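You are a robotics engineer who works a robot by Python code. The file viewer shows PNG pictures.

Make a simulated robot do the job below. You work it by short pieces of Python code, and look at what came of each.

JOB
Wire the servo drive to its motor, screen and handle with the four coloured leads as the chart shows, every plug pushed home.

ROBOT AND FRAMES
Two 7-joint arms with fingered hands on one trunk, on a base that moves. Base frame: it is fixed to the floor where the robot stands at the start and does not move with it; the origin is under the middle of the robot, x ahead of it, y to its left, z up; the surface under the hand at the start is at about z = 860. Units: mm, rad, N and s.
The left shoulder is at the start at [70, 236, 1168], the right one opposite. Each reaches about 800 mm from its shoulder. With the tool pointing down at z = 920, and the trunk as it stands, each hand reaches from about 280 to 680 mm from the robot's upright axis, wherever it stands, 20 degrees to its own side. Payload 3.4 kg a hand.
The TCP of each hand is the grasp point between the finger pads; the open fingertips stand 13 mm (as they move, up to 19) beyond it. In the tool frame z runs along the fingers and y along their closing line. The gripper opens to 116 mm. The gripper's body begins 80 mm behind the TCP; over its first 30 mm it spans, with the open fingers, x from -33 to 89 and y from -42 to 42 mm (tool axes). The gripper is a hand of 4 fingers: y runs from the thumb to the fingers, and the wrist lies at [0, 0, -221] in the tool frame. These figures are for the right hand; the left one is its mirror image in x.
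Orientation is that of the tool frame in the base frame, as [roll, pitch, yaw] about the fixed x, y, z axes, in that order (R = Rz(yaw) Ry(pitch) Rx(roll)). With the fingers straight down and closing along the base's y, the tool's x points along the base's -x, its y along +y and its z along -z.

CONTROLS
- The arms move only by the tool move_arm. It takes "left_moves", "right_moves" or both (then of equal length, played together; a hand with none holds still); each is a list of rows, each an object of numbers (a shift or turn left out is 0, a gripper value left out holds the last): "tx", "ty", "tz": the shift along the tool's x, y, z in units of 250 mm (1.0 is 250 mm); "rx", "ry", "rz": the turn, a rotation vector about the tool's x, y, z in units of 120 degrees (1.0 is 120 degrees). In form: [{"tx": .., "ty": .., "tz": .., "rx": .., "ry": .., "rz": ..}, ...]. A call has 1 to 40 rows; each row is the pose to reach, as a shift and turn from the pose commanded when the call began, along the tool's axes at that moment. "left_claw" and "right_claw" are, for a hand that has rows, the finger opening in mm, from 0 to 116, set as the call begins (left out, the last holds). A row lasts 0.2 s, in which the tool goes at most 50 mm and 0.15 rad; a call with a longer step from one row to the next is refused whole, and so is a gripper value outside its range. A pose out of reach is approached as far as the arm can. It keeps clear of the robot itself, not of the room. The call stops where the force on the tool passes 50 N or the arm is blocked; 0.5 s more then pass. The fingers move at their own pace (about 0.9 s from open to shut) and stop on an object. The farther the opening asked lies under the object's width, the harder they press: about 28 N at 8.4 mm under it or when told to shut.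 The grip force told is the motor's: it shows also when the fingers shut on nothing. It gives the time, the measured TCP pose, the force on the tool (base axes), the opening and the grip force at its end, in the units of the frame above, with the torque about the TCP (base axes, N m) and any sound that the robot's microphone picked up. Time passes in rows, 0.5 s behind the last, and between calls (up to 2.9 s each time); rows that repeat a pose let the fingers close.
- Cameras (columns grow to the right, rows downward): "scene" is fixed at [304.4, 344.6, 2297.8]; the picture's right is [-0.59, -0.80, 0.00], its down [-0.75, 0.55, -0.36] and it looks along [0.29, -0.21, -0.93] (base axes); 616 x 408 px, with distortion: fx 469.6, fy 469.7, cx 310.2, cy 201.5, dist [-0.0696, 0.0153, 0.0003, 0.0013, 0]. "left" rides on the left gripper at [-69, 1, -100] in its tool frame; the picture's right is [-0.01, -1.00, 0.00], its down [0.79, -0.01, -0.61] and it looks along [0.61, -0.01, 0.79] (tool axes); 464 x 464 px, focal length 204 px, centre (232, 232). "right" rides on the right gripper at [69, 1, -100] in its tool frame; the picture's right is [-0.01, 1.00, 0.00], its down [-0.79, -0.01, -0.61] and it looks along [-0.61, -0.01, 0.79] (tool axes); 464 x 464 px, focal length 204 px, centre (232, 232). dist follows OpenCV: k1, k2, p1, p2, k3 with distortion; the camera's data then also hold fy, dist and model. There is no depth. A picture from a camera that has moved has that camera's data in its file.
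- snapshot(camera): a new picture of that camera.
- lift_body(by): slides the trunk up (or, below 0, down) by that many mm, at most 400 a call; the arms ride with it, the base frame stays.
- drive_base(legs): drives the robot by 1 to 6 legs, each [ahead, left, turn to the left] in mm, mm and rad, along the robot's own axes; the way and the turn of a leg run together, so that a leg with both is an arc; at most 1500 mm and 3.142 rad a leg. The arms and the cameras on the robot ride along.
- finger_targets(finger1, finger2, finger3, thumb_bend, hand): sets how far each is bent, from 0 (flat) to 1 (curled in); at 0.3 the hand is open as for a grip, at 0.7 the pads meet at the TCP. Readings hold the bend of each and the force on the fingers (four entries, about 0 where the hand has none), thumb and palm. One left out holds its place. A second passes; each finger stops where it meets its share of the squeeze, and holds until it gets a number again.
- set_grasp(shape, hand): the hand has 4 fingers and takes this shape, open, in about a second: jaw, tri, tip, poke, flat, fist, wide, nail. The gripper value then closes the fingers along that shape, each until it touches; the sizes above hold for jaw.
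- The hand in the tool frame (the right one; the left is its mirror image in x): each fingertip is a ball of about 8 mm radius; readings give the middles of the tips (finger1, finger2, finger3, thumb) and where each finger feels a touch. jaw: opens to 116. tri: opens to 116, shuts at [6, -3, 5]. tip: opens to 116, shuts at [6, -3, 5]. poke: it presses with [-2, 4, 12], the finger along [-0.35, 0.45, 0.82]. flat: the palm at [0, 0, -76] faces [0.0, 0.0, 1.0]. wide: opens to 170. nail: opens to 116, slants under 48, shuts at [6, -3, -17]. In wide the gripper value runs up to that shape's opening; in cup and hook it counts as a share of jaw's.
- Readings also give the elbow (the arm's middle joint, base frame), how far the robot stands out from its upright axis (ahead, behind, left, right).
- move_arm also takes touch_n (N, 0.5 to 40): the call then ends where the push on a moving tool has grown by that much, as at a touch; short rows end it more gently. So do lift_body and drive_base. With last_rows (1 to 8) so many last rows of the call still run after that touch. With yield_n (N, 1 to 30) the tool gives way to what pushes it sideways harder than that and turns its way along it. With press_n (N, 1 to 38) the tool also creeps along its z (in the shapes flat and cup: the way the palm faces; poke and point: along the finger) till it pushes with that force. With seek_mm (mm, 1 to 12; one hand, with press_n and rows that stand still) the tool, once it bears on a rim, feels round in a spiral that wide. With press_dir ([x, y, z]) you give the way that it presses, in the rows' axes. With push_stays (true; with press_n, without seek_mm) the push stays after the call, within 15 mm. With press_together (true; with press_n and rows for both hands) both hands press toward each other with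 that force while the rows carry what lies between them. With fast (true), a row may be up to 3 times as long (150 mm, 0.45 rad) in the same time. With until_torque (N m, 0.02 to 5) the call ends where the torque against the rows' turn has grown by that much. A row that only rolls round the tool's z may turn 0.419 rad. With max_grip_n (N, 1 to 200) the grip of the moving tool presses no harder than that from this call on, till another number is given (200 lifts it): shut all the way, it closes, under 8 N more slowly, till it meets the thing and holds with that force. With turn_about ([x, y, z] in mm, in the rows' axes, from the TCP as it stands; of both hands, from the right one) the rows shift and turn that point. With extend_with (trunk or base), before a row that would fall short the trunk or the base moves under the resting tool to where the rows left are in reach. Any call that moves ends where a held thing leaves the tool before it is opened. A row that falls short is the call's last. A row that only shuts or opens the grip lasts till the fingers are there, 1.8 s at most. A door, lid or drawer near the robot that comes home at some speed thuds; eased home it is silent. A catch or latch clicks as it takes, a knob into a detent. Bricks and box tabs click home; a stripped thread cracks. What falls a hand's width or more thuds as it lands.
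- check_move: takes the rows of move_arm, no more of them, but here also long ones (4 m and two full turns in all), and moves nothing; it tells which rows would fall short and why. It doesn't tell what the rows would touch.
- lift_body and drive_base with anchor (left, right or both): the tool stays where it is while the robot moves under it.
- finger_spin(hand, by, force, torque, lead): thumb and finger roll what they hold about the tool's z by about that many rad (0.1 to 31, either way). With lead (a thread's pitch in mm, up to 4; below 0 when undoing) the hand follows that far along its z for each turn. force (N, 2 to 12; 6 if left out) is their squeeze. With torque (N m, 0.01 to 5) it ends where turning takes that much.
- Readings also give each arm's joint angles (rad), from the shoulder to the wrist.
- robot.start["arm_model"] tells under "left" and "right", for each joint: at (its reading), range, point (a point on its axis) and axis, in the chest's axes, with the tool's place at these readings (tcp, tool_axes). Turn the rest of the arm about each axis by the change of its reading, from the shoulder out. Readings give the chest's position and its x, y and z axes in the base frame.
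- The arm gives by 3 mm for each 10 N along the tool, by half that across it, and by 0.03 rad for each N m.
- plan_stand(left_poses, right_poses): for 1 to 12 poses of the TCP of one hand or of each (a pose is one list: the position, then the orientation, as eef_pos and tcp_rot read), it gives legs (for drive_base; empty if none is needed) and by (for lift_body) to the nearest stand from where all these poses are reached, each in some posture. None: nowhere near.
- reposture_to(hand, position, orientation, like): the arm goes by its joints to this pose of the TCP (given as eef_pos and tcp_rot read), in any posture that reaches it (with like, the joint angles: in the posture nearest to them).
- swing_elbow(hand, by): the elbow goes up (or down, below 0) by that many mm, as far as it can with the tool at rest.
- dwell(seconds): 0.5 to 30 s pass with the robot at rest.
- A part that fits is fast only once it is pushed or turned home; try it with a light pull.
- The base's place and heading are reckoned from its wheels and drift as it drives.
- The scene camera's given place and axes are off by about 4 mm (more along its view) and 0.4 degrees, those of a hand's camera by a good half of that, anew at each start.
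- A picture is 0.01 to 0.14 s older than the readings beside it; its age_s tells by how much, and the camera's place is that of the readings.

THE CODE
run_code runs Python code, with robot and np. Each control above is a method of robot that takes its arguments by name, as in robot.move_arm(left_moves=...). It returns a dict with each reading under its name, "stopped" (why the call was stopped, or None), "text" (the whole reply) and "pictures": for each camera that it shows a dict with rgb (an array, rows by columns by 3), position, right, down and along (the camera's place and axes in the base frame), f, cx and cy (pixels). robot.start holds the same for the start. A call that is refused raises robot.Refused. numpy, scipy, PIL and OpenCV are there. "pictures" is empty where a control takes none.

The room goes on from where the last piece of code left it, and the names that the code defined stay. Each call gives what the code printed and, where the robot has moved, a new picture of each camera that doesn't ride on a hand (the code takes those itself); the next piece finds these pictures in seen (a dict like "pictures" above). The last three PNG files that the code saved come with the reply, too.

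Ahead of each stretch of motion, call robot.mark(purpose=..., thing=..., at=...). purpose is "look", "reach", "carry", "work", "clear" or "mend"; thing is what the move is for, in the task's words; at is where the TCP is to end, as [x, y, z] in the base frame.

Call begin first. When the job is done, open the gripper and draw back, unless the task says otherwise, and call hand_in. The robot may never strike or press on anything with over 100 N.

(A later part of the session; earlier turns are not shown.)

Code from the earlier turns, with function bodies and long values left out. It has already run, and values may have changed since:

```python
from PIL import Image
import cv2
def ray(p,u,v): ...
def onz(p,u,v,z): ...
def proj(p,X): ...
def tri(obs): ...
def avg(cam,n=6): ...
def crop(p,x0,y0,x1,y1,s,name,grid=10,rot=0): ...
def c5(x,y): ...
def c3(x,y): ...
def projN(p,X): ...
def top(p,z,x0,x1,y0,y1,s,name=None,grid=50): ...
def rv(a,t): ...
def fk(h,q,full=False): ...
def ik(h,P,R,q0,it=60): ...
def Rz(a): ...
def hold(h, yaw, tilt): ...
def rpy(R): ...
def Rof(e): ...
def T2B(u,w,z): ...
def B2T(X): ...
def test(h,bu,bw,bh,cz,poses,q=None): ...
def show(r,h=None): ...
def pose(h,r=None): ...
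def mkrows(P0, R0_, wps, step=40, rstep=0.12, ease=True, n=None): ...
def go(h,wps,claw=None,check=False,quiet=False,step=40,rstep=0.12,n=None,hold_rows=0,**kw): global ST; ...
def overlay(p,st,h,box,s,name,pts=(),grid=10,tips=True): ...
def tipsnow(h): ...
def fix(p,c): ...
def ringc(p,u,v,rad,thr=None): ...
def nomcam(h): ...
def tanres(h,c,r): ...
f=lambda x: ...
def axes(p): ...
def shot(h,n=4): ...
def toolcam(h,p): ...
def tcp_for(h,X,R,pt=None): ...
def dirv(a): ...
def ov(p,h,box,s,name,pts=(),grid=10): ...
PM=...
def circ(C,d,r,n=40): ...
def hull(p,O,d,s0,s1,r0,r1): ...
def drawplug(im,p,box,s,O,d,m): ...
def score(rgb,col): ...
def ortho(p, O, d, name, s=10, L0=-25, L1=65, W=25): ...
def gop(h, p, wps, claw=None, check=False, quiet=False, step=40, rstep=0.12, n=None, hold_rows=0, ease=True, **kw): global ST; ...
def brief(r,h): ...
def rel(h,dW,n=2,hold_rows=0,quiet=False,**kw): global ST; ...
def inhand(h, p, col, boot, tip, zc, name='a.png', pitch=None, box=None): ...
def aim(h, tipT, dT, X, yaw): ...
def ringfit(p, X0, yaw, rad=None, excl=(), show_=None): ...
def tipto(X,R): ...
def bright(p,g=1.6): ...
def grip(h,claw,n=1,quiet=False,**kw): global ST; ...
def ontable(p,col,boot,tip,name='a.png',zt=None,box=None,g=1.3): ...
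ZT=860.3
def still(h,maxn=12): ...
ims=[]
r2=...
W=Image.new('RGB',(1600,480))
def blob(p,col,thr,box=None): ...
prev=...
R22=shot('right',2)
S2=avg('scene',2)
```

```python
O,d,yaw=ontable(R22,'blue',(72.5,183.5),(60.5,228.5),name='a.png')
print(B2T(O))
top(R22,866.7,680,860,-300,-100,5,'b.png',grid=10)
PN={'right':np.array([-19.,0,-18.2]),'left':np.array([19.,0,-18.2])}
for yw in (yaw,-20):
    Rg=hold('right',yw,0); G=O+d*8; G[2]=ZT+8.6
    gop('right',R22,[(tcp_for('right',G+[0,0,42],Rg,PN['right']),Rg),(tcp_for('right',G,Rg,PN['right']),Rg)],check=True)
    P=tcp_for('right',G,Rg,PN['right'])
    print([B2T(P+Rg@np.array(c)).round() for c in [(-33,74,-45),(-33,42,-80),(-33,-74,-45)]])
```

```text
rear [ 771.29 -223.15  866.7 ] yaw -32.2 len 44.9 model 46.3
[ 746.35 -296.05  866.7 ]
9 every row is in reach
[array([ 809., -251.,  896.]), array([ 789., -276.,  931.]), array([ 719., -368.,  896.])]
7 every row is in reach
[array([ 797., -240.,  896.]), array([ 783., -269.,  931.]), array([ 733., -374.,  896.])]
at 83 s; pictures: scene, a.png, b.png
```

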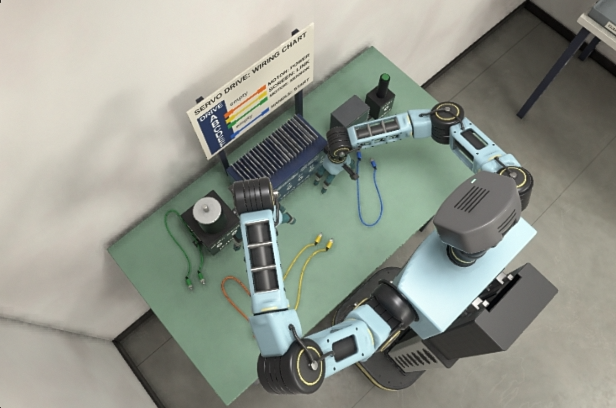

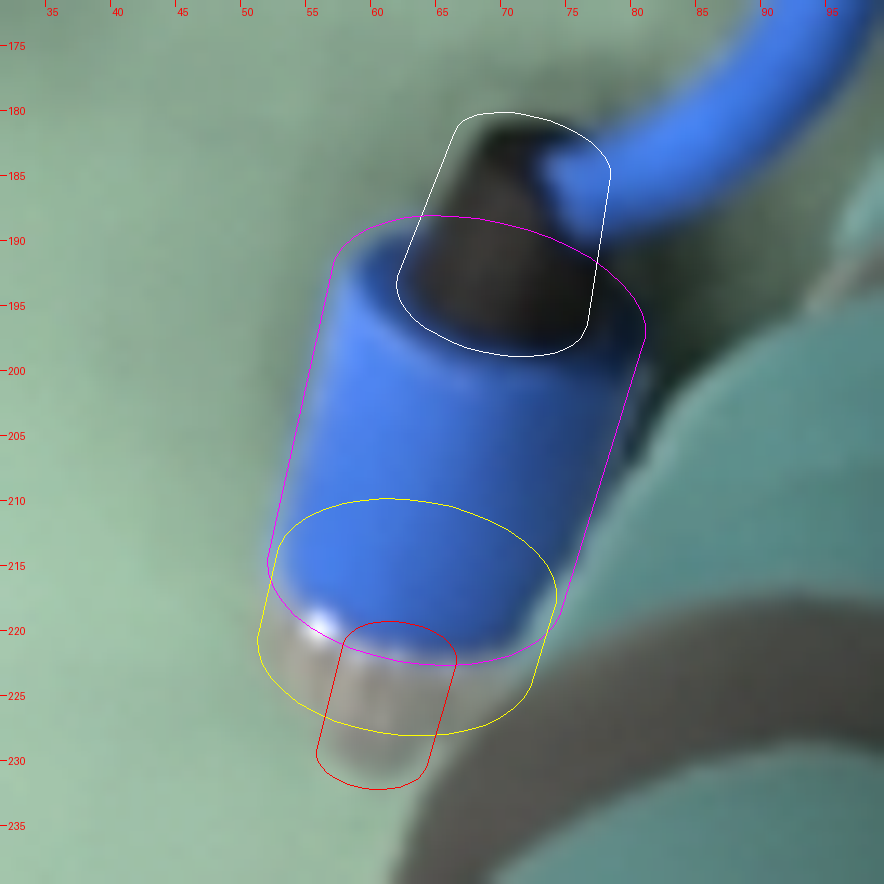

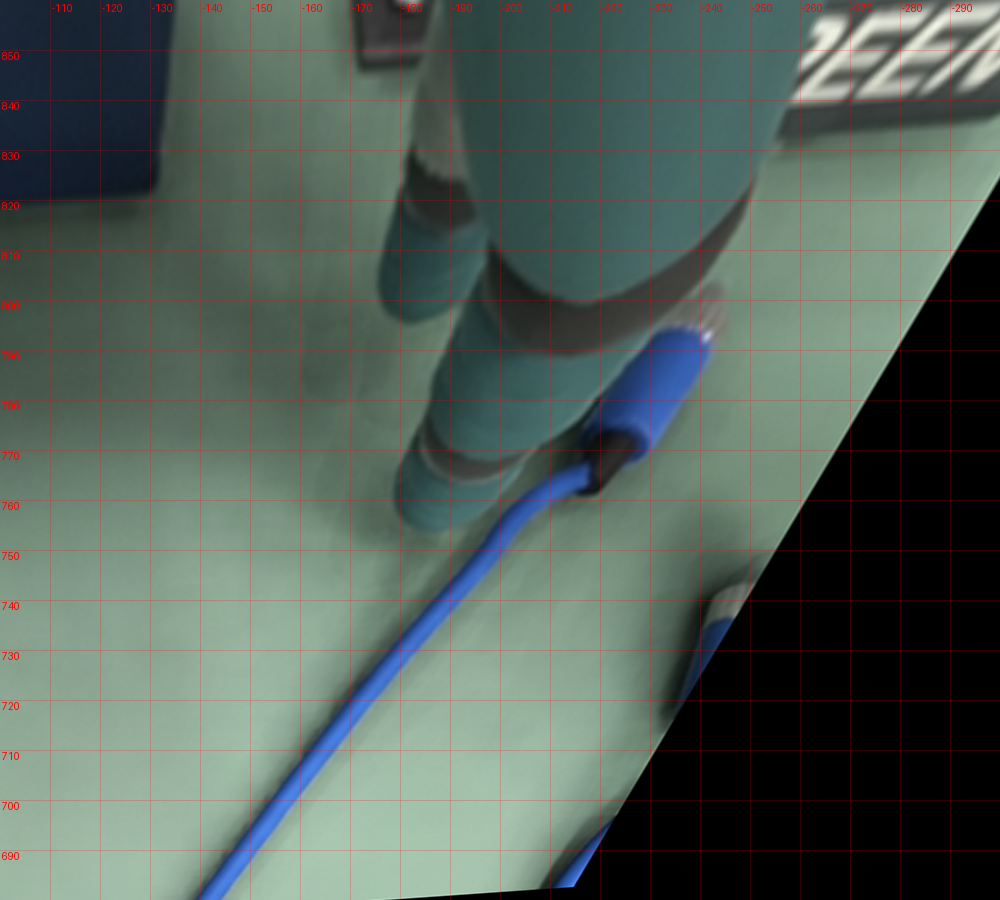

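```python
def holdr(h,yaw,tilt,roll):
    # roll>0 lifts the side to the left of the plug's direction
    return rv(dirv(yaw),np.radians(roll))@hold(h,yaw,tilt)
Rg=holdr('right',yaw,0,-8); G=O+d*8; G[2]=ZT+11
Pa=tcp_for('right',G+[-8,0,55],Rg,PN['right']); Pb=tcp_for('right',G+[0,0,20],Rg,PN['right'])
robot.mark(purpose='mend',thing='blue plug, picked again with the nails',at=list(map(float,tcp_for('right',G,Rg,PN['right']))))
wp=[((R22['P']+Pa)/2+[-12,0,12],holdr('right',-12,0,-3)),(Pa,Rg),(Pb,Rg)]
r=gop('right',R22,wp,check=True,step=22,rstep=0.1)
if 'would fall short' not in r['text']:
    gop('right',R22,wp,claw=32,step=22,rstep=0.1)
    R23=still('right',4)
    ov(bright(R23,1.3),'right',(130,130,340,320),5,'a.png',grid=10)
```

```text
11 every row is in reach
stopped: None | t 85.9
   right_eef_pos: [760.6, -219.2, 872.6]
   right_tcp_rot: [-3.008, 0.0, 2.583]
   right_wrist_force: [-0.2, 0.1, 0.7]
   right_moment: [-0.03, 0.01, -0.01]
   right_finger_force: 0.1
   right_bend: [0.63, 0.62, 0.63, 0.48]
   right_finger forces: [0.0, 0.0, 0.0, 0.1, 0.1, 0.0]
   right_fingertips: [[19.4, 23.8, -17.9], [-18.6, 24.1, -16.8], [-18.9, -24.3, -17.8], [17.8, -23.3, -17.2]]
   right_joint angles: [0.819, 0.518, -1.009, 1.484, -2.239, 1.756, 2.986]
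still after 1 6.8829193
at 86 s; pictures: scene, a.png
```

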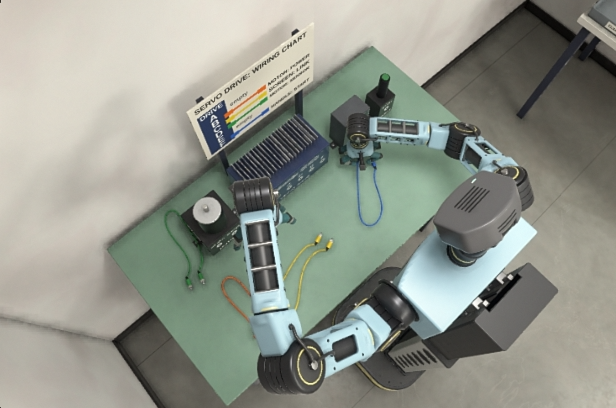

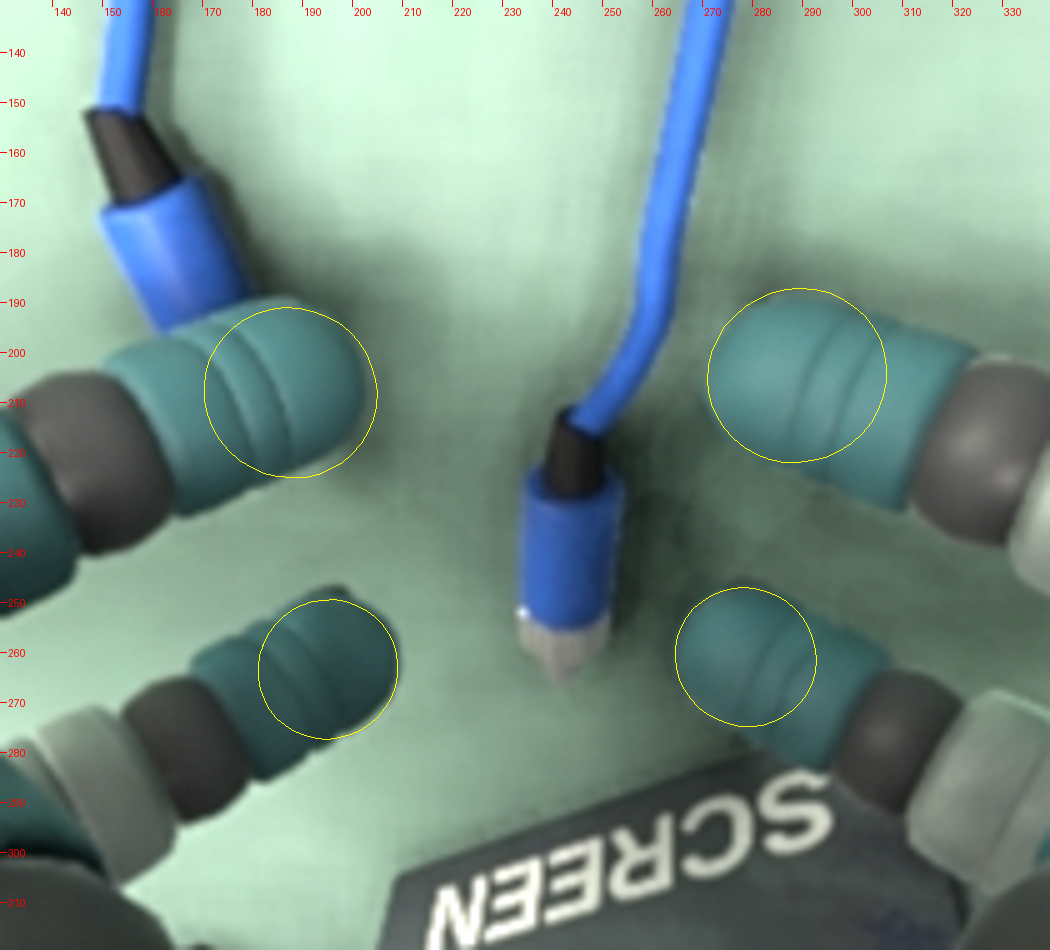

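```python
O,d,yaw=ontable(R23,'blue',(245.3,213.3),(241.8,263.3),name='a.png')
Rg=holdr('right',max(yaw,-33),0,-8); G=O+d*8.5; G[2]=ZT+12
gop('right',R23,[(tcp_for('right',G+[0,0,8],Rg,PN['right']),Rg),(tcp_for('right',G+[0,0,-5],Rg,PN['right']),Rg)],step=3,touch_n=1.5,ease=False)
R24=still('right',3); print(R24['P']+R24['R']@PN['right'],G)
ov(bright(R24,1.3),'right',(130,130,340,320),5,'b.png',grid=10)
```

```text
rear [ 769.94 -220.54  866.7 ] yaw -34.1 len 44.1 model 46.3
stopped: stopped in row 8 (right hand): the force on the tool changed by as much as was asked; the commanded pose now lies on the row's line, as far along as the tool got | t 88.1
   right_eef_pos: [762.0, -216.9, 855.6]
   right_tcp_rot: [-2.996, 0.0, 2.571]
   right_wrist_force: [-0.8, 0.0, -0.4]
   right_moment: [0.02, 0.02, 0.02]
   right_finger_force: 0.1
   right_bend: [0.63, 0.62, 0.63, 0.48]
   right_finger forces: [0.1, 0.0, 0.0, 0.1, 0.1, 0.1]
   right_fingertips: [[19.4, 23.8, -17.9], [-18.6, 24.1, -16.8], [-18.9, -24.3, -17.8], [17.8, -23.3, -17.2]]
   right_joint angles: [0.808, 0.492, -1.028, 1.431, -2.26, 1.721, 2.981]
   stopped in row 8 (right hand): the force on the tool changed by as much as was asked; the commanded pose now lies on the row's line, as far along as the tool got
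still after 2 7.3602905
[ 778.21 -224.05  874.18] [ 776.98 -225.3   872.3 ]
at 88 s; pictures: scene, a.png, b.png
```

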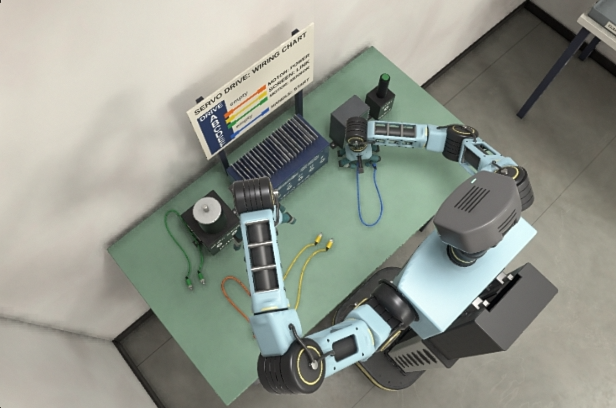

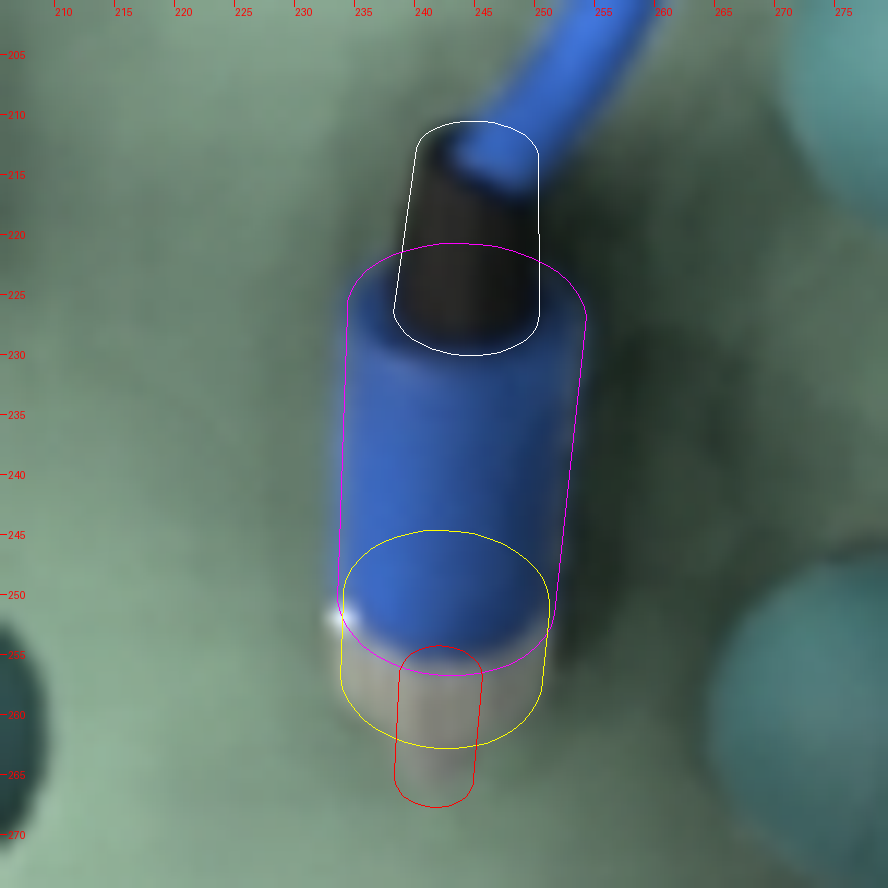

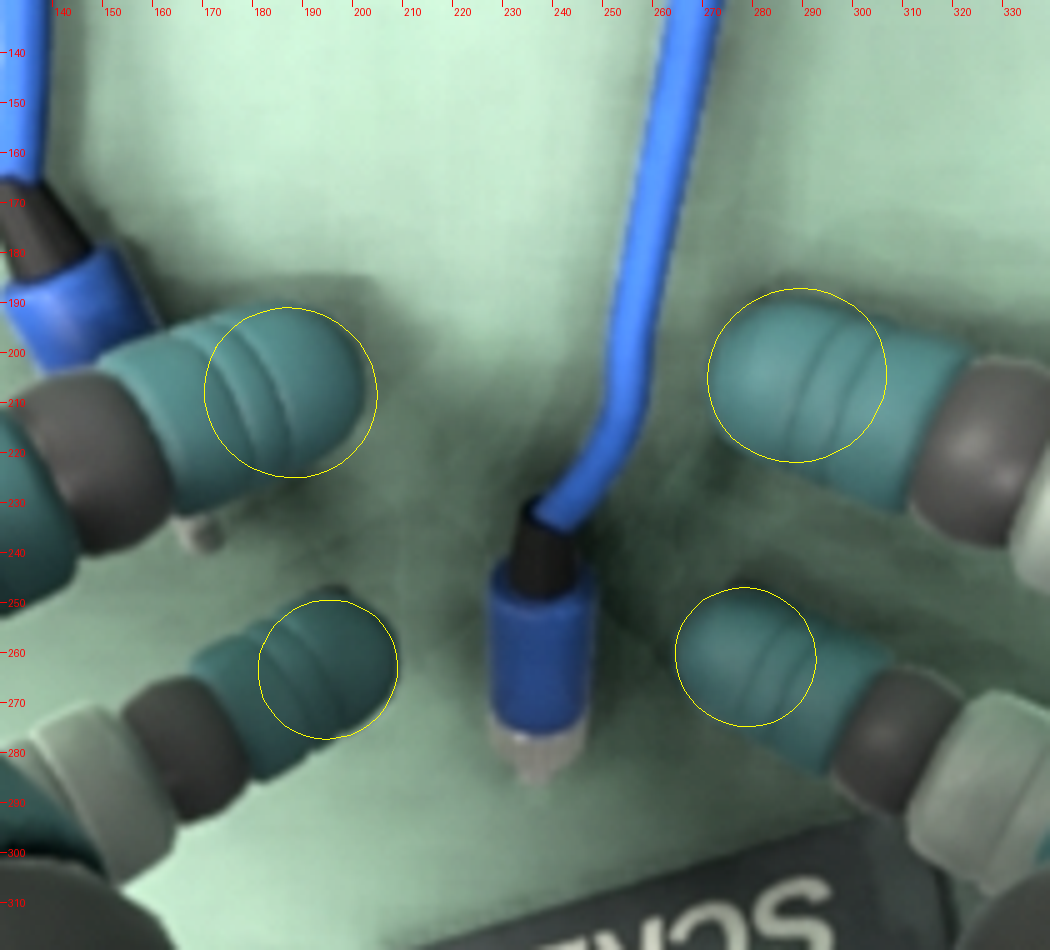

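```python
ST=robot.move_arm(right_moves=[dict(tx=0.)]*4,press_n=3); brief(ST,'right')
R25=shot('right',2); print(R25['P']+R25['R']@PN['right'])
```

```text
stopped: None | t 89.1
   right_eef_pos: [761.1, -217.0, 854.9]
   right_tcp_rot: [-2.999, 0.001, 2.563]
   right_wrist_force: [-0.3, -1.0, 2.8]
   right_mean force: [0.5, -0.06, 1.76]
   right_moment: [0.03, -0.04, -0.04]
   right_finger_force: 0.1
   right_bend: [0.63, 0.63, 0.63, 0.48]
   right_finger forces: [1.1, 2.0, 0.0, 0.0, 0.0, 0.0]
   right_fingertips: [[18.8, 23.3, -18.2], [-18.7, 24.5, -18.3], [-18.9, -24.3, -17.8], [17.8, -23.3, -17.2]]
   right_touch: [[19.5, 21.7, -8.5], [-17.9, 21.9, -9.2], -, -]
   right_joint angles: [0.805, 0.494, -1.026, 1.431, -2.262, 1.717, 2.99]
[ 776.18 -224.1   873.43]
at 89 s; pictures: scene
```

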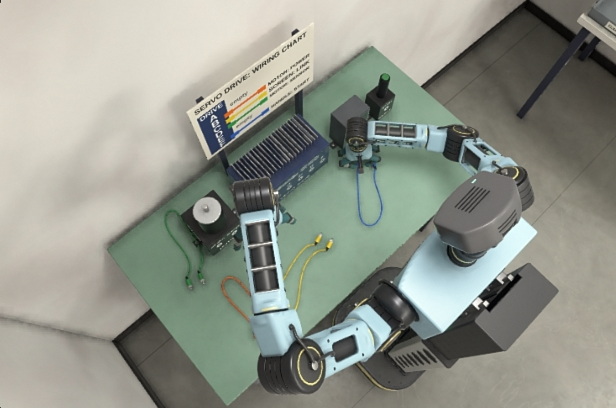

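```python
Rg=holdr('right',-33,0,-1.0); nl=np.array([-19,21.9,-9.0]); Nw=R25['P']+R25['R']@nl; print(Nw)
gop('right',R25,[(Nw-Rg@nl,Rg)],n=4,ease=False,hold_rows=1,press_n=3,claw=24)
R26=shot('right',1);R26=shot('right',2); print(R26['P']+R26['R']@PN['right'])
ov(bright(R26,1.3),'right',(130,130,340,320),5,'a.png',grid=10)
```

```text
[ 787.38 -207.06  861.25]
stopped: None | t 90.5
   right_eef_pos: [760.9, -215.9, 851.9]
   right_tcp_rot: [-3.12, 0.0, 2.568]
   right_wrist_force: [1.1, -0.8, 3.5]
   right_moment: [0.06, -0.05, -0.01]
   right_finger_force: 0.1
   right_bend: [0.66, 0.66, 0.66, 0.48]
   right_finger forces: [2.1, 1.9, 0.0, 0.0, 0.0, 0.1]
   right_fingertips: [[19.2, 20.8, -16.8], [-18.8, 21.1, -17.1], [-19.0, -21.0, -16.7], [17.8, -20.0, -18.0]]
   right_touch: [[19.0, 17.7, -8.0], [-18.5, 17.6, -7.9], -, -]
   right_joint angles: [0.74, 0.572, -0.981, 1.532, -2.246, 1.609, 2.981]
[ 775.49 -225.71  870.23]
at 91 s; pictures: scene, a.png
```

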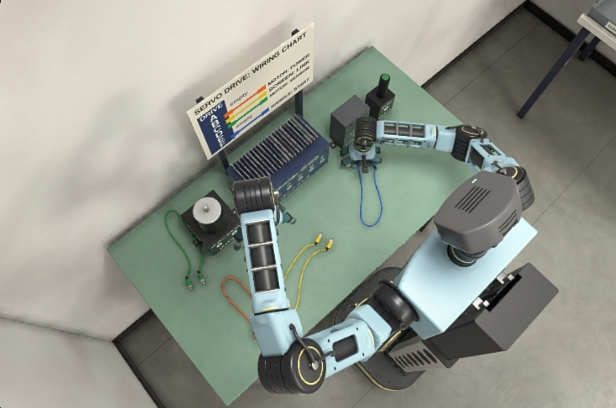

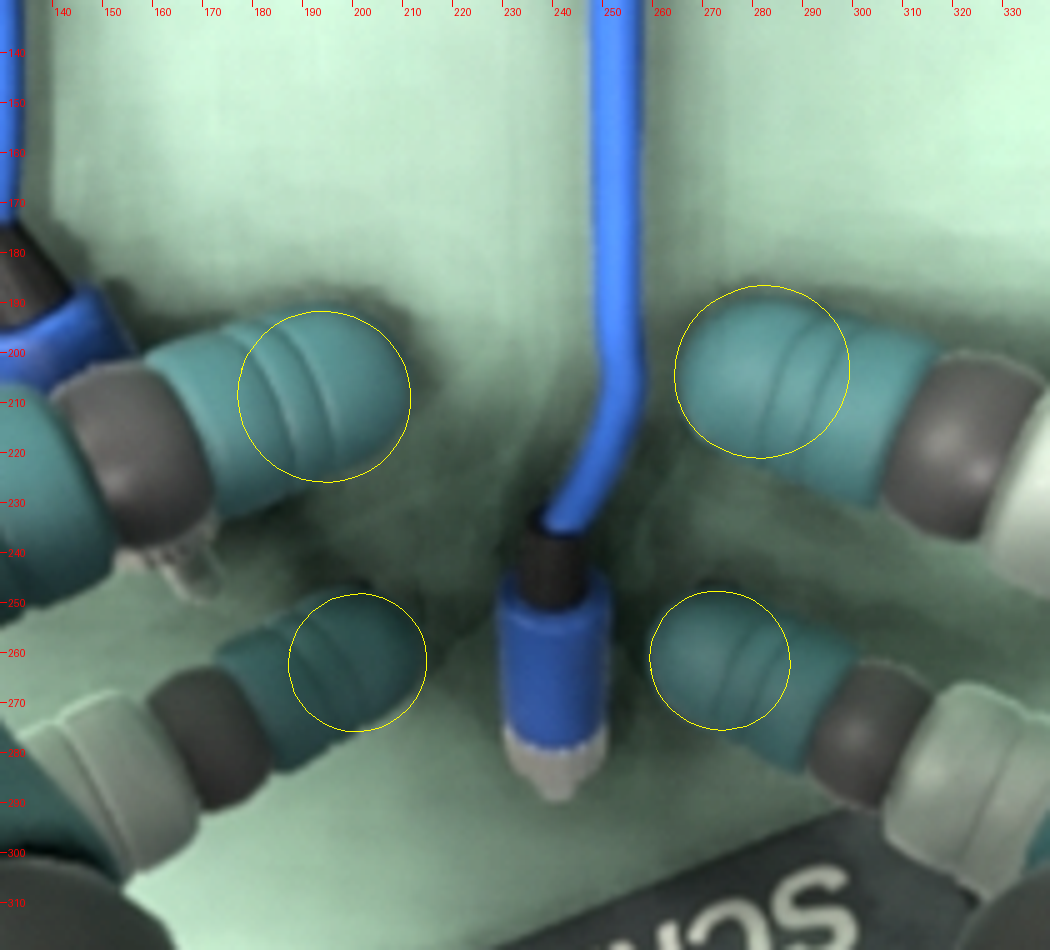

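```python
grip('right',0,n=8,press_n=3,max_grip_n=5)
R27=shot('right',1);R27=shot('right',2); print(R27['P']+R27['R']@PN['right'])
ov(bright(R27,1.5),'right',(180,180,300,310),8,'a.png',grid=5)
```

```text
stopped: None | t 93.5
   right_eef_pos: [760.8, -216.1, 851.5]
   right_tcp_rot: [-3.118, 0.002, 2.569]
   right_wrist_force: [0.8, -0.4, 3.6]
   right_mean force: [-0.15, 0.28, 2.61]
   right_moment: [0.04, 0.03, -0.01]
   right_finger_force: 5.0
   right_bend: [0.74, 0.73, 0.73, 0.55]
   right_finger forces: [2.1, 3.9, 4.2, 0.1, 0.2, 0.0]
   right_fingertips: [[19.3, 10.2, -17.3], [-18.3, 12.0, -18.3], [-18.7, -12.0, -17.3], [18.4, -6.0, -16.7]]
   right_touch: [[19.0, 6.6, -7.9], [-18.3, 6.3, -15.9], [-18.5, -7.2, -15.6], -]
   right_joint angles: [0.742, 0.571, -0.983, 1.529, -2.246, 1.609, 2.981]
   opening 1.6
[ 775.4  -226.42  869.8 ]
at 94 s; pictures: scene, a.png
```

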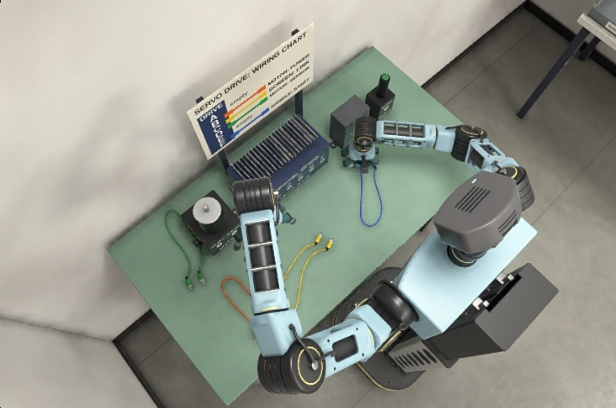

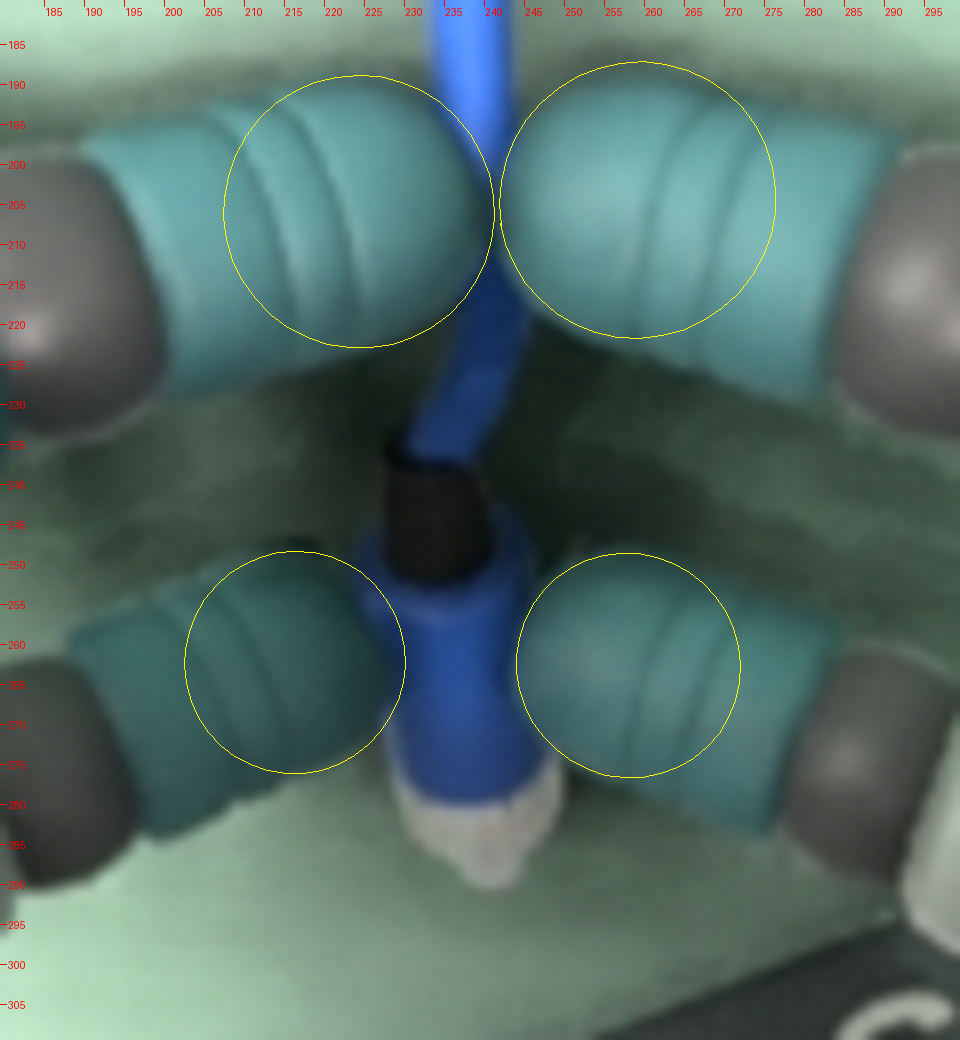

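```python
grip('right',0,n=8,press_n=8,max_grip_n=16)
R28=shot('right',1);R28=shot('right',2); print(R28['P']+R28['R']@PN['right'])
ov(bright(R28,1.5),'right',(180,180,300,310),8,'a.png',grid=5)
```

```text
stopped: None | t 95.3
   right_eef_pos: [761.8, -215.8, 851.6]
   right_tcp_rot: [-3.118, 0.003, 2.569]
   right_wrist_force: [-1.0, 0.5, 6.4]
   right_mean force: [-0.82, 0.13, 7.0]
   right_moment: [-0.02, -0.08, -0.01]
   right_finger_force: 15.3
   right_bend: [0.75, 0.74, 0.73, 0.55]
   right_finger forces: [1.4, 13.9, 14.9, 0.1, 1.4, 0.0]
   right_fingertips: [[18.5, 9.1, -17.4], [-19.6, 11.2, -18.5], [-19.0, -11.8, -18.7], [18.9, -5.9, -17.7]]
   right_touch: [[20.7, 4.3, -11.9], [-19.2, 6.4, -16.7], [-17.6, -6.8, -16.5], [20.3, -1.2, -12.5]]
   right_joint angles: [0.742, 0.569, -0.984, 1.524, -2.25, 1.607, 2.979]
   opening 1.2
[ 776.08 -225.78  868.55]
at 95 s; pictures: scene, a.png
```

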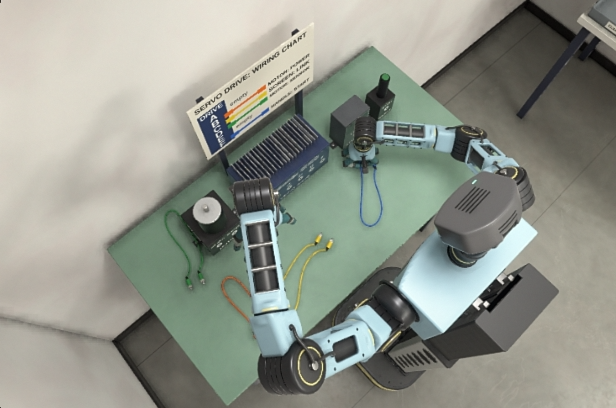

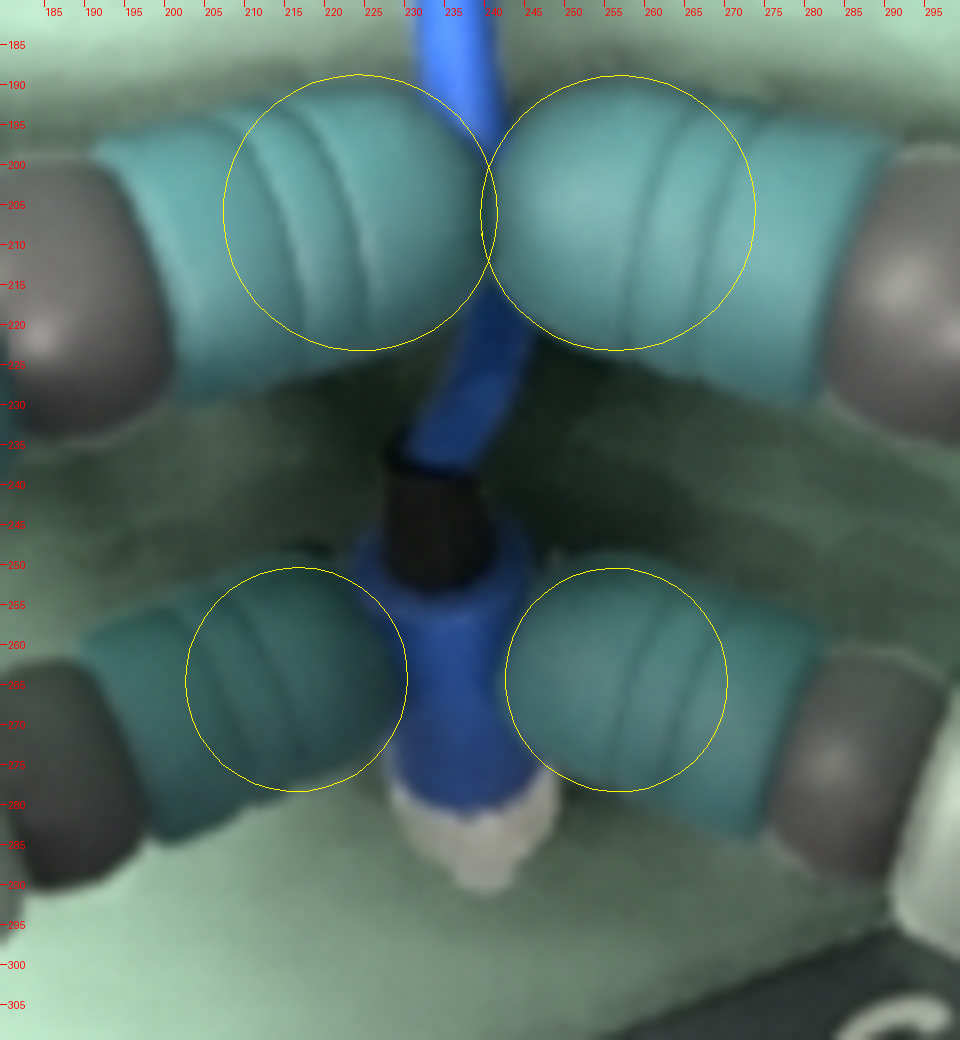

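```python
rel('right',[-4,0,22],n=5,hold_rows=2)
R29=shot('right',1);R29=shot('right',2); print(R29['P']+R29['R']@PN['right'])
ov(bright(R29,1.3),'right',(180,180,300,310),8,'a.png',grid=5)
```

```text
stopped: None | t 96.9
   right_eef_pos: [758.4, -217.9, 871.0]
   right_tcp_rot: [-3.118, 0.0, 2.569]
   right_wrist_force: [0.3, 0.0, -0.5]
   right_mean force: [-0.06, 0.29, 0.05]
   right_moment: [0.0, -0.02, 0.0]
   right_finger_force: 16.3
   right_bend: [0.75, 0.74, 0.73, 0.55]
   right_finger forces: [0.1, 11.9, 12.3, 0.0, 0.0, 0.0]
   right_fingertips: [[18.5, 9.1, -17.4], [-19.6, 11.2, -18.5], [-18.6, -11.1, -17.5], [18.9, -5.9, -17.7]]
   right_touch: [-, [-19.5, 5.3, -16.8], [-17.7, -5.9, -17.8], -]
   right_joint angles: [0.75, 0.593, -0.967, 1.588, -2.227, 1.656, 3.004]
[ 772.81 -228.29  888.39]
at 97 s; pictures: scene, a.png
```

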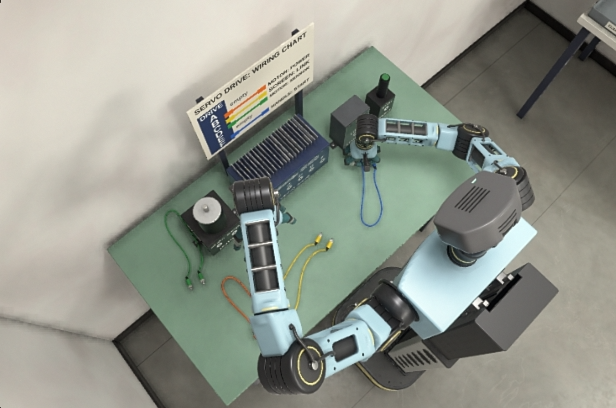

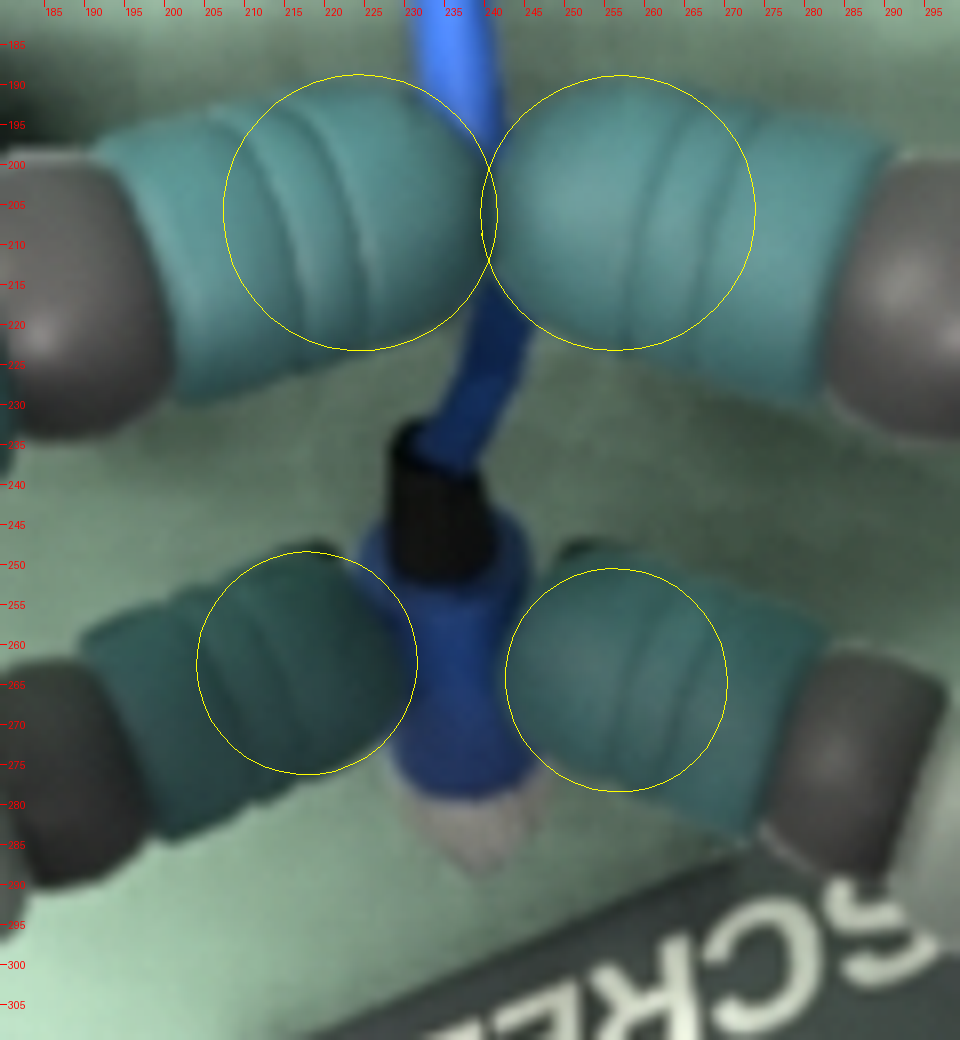

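```python
PM['blue'].update(L=20.3,Lc=6.2,Lp=8.8,r=6.2,rb=3.8,Lb=9.6)
R29=shot('right',4)
a1=inhand('right',bright(R28,1.8),'blue',(232.6,236.0),(240.3,288.4),-14.5,name='a.png',pitch=0,box=(205,220,270,300))
tipT,dT=inhand('right',bright(R29,1.8),'blue',(233.0,235.3),(239.6,286.5),-13.4,name='b.png',box=(205,220,270,300))
```

```text
pitch by length 1.2 len 45.9 tip [-47.22   2.3  -14.5 ] dir [-0.99  0.1   0.  ] pinch from body rear 8.0
pitch by length -0.1 len 44.9 tip [-46.66   1.85 -13.35] dir [-1.    0.09  0.  ] pinch from body rear 7.6
at 97 s; pictures: a.png, b.png
```

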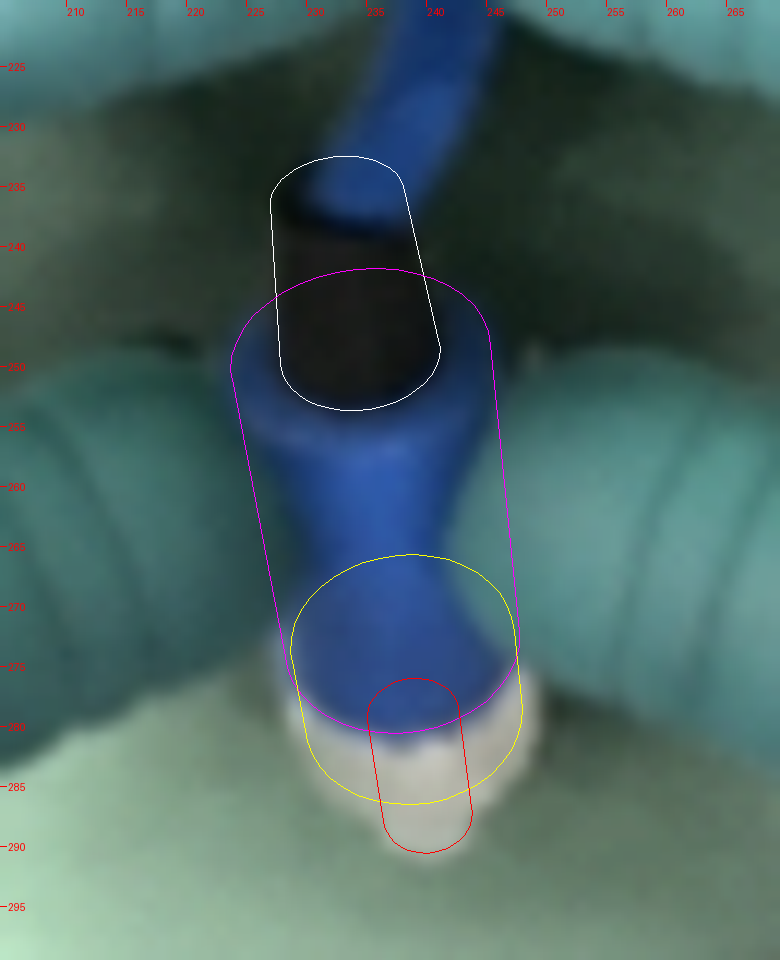

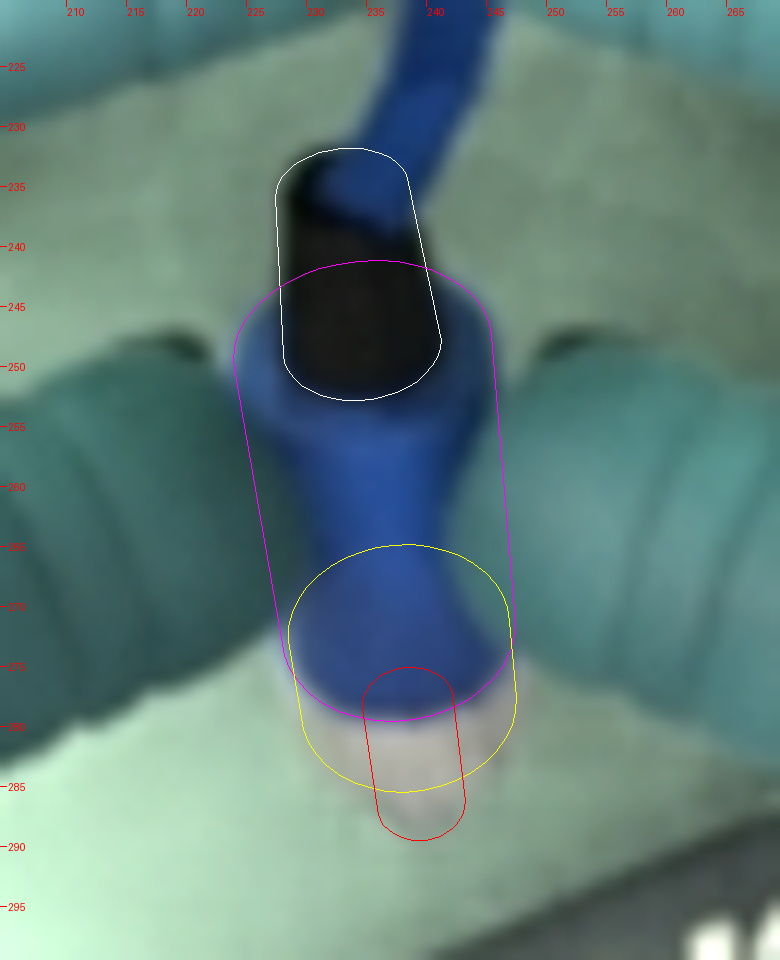

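```python
PM['blue'].update(L=21,Lc=6.2,Lp=9,r=6.2,rb=3.8,Lb=9.7)
tipT,dT=inhand('right',bright(R29,1.8),'blue',(233.0,235.3),(239.6,286.5),-13.8,name='b.png',box=(205,220,270,300))
FY=5.0; SF=np.array([823.6,-102.8,909.2])
P1,R1_=aim('right',tipT,dT,SF-dirv(FY)*8,FY+1); P0,_=aim('right',tipT,dT,SF-dirv(FY)*40+dirv(FY+90)*-8,FY+1)
robot.mark(purpose='carry',thing='blue plug to drive socket F',at=list(map(float,P1)))
wp=[(P0,R1_),(P1,R1_)]
r=gop('right',R29,wp,check=True,step=22,rstep=0.09)
if 'would fall short' not in r['text']:
    gop('right',R29,wp,step=22,rstep=0.09)
    R30=shot('right',1);R30=shot('right',4); print(R30['P']+R30['R']@tipT)
    ov(bright(R30,1.5),'right',(190,215,290,330),9,'a.png',grid=5,pts=[SF])
```

```text
pitch by length -1.4 len 45.9 tip [-46.97   1.86 -13.12] dir [-1.    0.09  0.02] pinch from body rear 8.2
11 every row is in reach
stopped: None | t 99.7
   right_eef_pos: [769.1, -103.3, 893.4]
   right_tcp_rot: [3.139, 0.027, -3.119]
   right_wrist_force: [-0.2, 1.2, -0.3]
   right_moment: [-0.06, -0.02, 0.0]
   right_finger_force: 16.4
   right_bend: [0.75, 0.74, 0.73, 0.55]
   right_finger forces: [0.2, 11.8, 12.2, 0.0, 0.0, 0.0]
   right_fingertips: [[18.5, 9.1, -17.4], [-19.6, 11.2, -18.5], [-18.6, -11.1, -17.5], [19.0, -5.2, -17.4]]
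   right_touch: [-, [-19.4, 5.3, -16.9], [-18.2, -6.0, -17.6], -]
   right_joint angles: [0.929, 0.316, -1.114, 1.417, -2.229, 1.649, 2.566]
[ 814.6  -100.45  908.59]
at 100 s; pictures: scene, b.png, a.png
```

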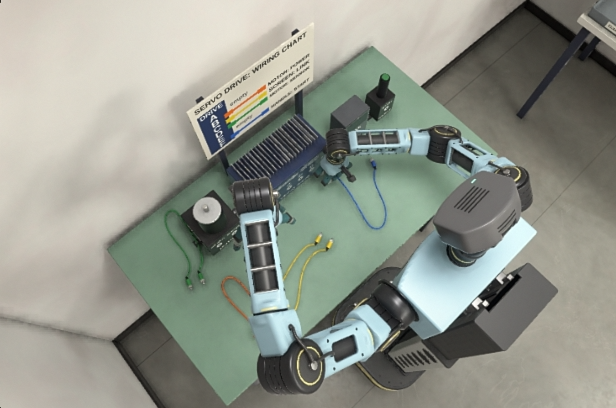

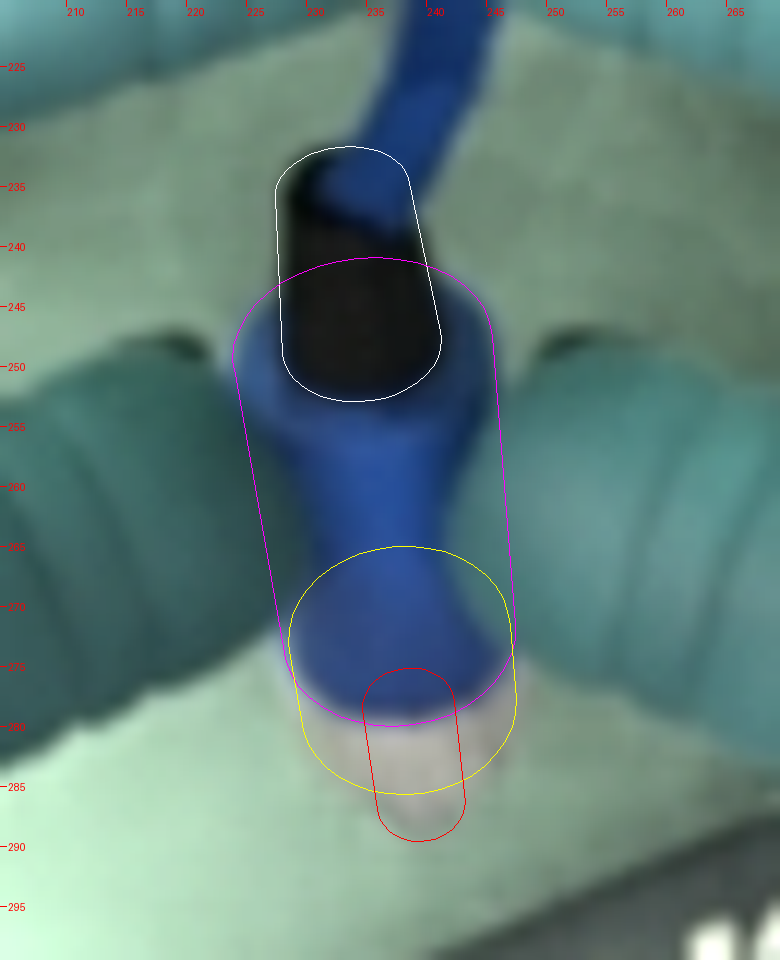

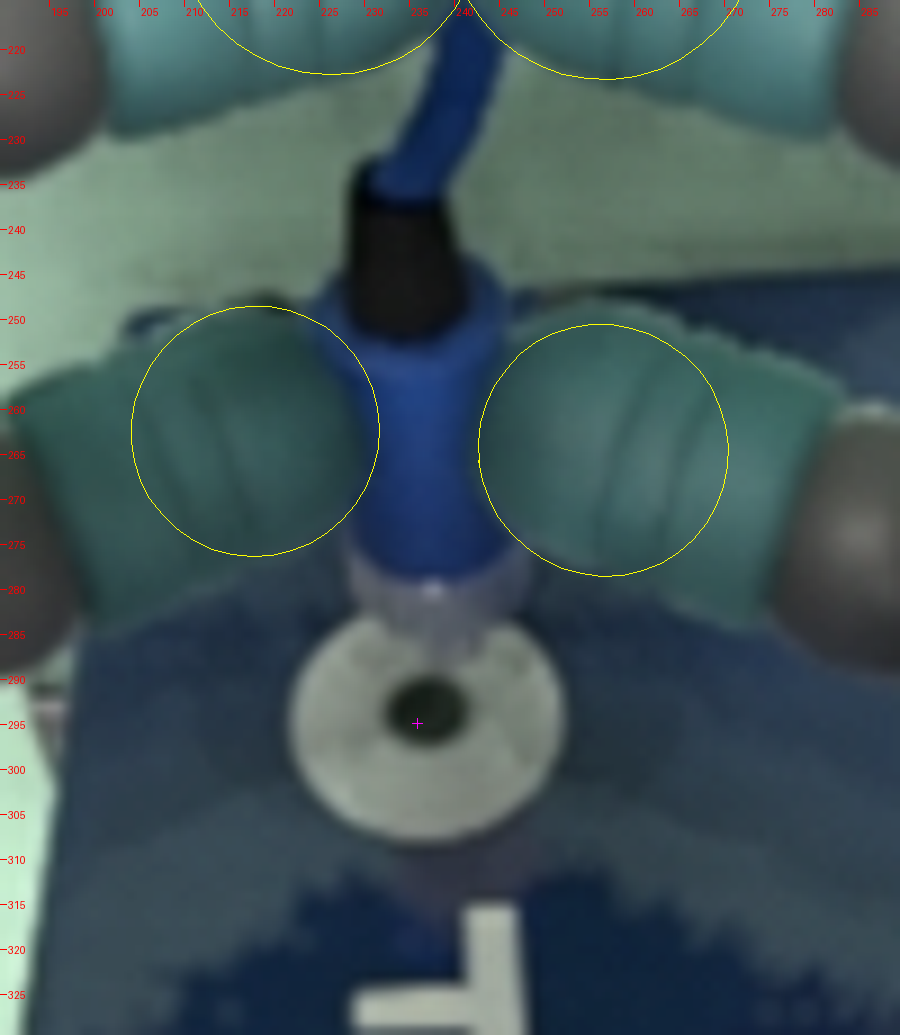

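```python
def offs(p,tipT,X0,excl=[(135,225)],rad=10.97):
    X,r_,n_,e_=ringfit(p,X0,FY,rad=rad,excl=excl); t=p['P']+p['R']@tipT; v=t-X
    o=np.array([v@dirv(FY),v@dirv(FY+90),v[2]]); print('ring',X,'n',n_,'rms',e_,'| tip: in, left, up',o); return X,o
X,o=offs(R30,tipT,SF)
robot.mark(purpose='work',thing='blue plug into drive socket F',at=list(map(float,X+dirv(FY)*9-R30['R']@tipT)))
Rk=R30['R']
r=gop('right',R30,[tipto(X-dirv(FY)*2.5,Rk)],step=2.5,ease=False,hold_rows=1,quiet=True)
R31=shot('right',1);R31=shot('right',4); X,o=offs(R31,tipT,X,excl=[(120,240)])
box=(205,225,270,320); im=crop(bright(R31,1.7),*box,11,'a.png',grid=5); drawplug(im,toolcam('right',R31),box,11,tipT-dT*36.2,dT,PM['blue']); im.save('a.png')
crop(bright(R31,1.7),*box,11,'b.png',grid=5)
```

```text
ring [ 825.03 -102.04  907.25] n 53 rms 0.05 | tip: in, left, up [-10.25   2.49   1.35]
ring [ 824.13 -102.75  909.83] n 47 rms 0.13 | tip: in, left, up [-2.24 -1.49 -0.21]
at 101 s; pictures: scene, a.png, b.png
```

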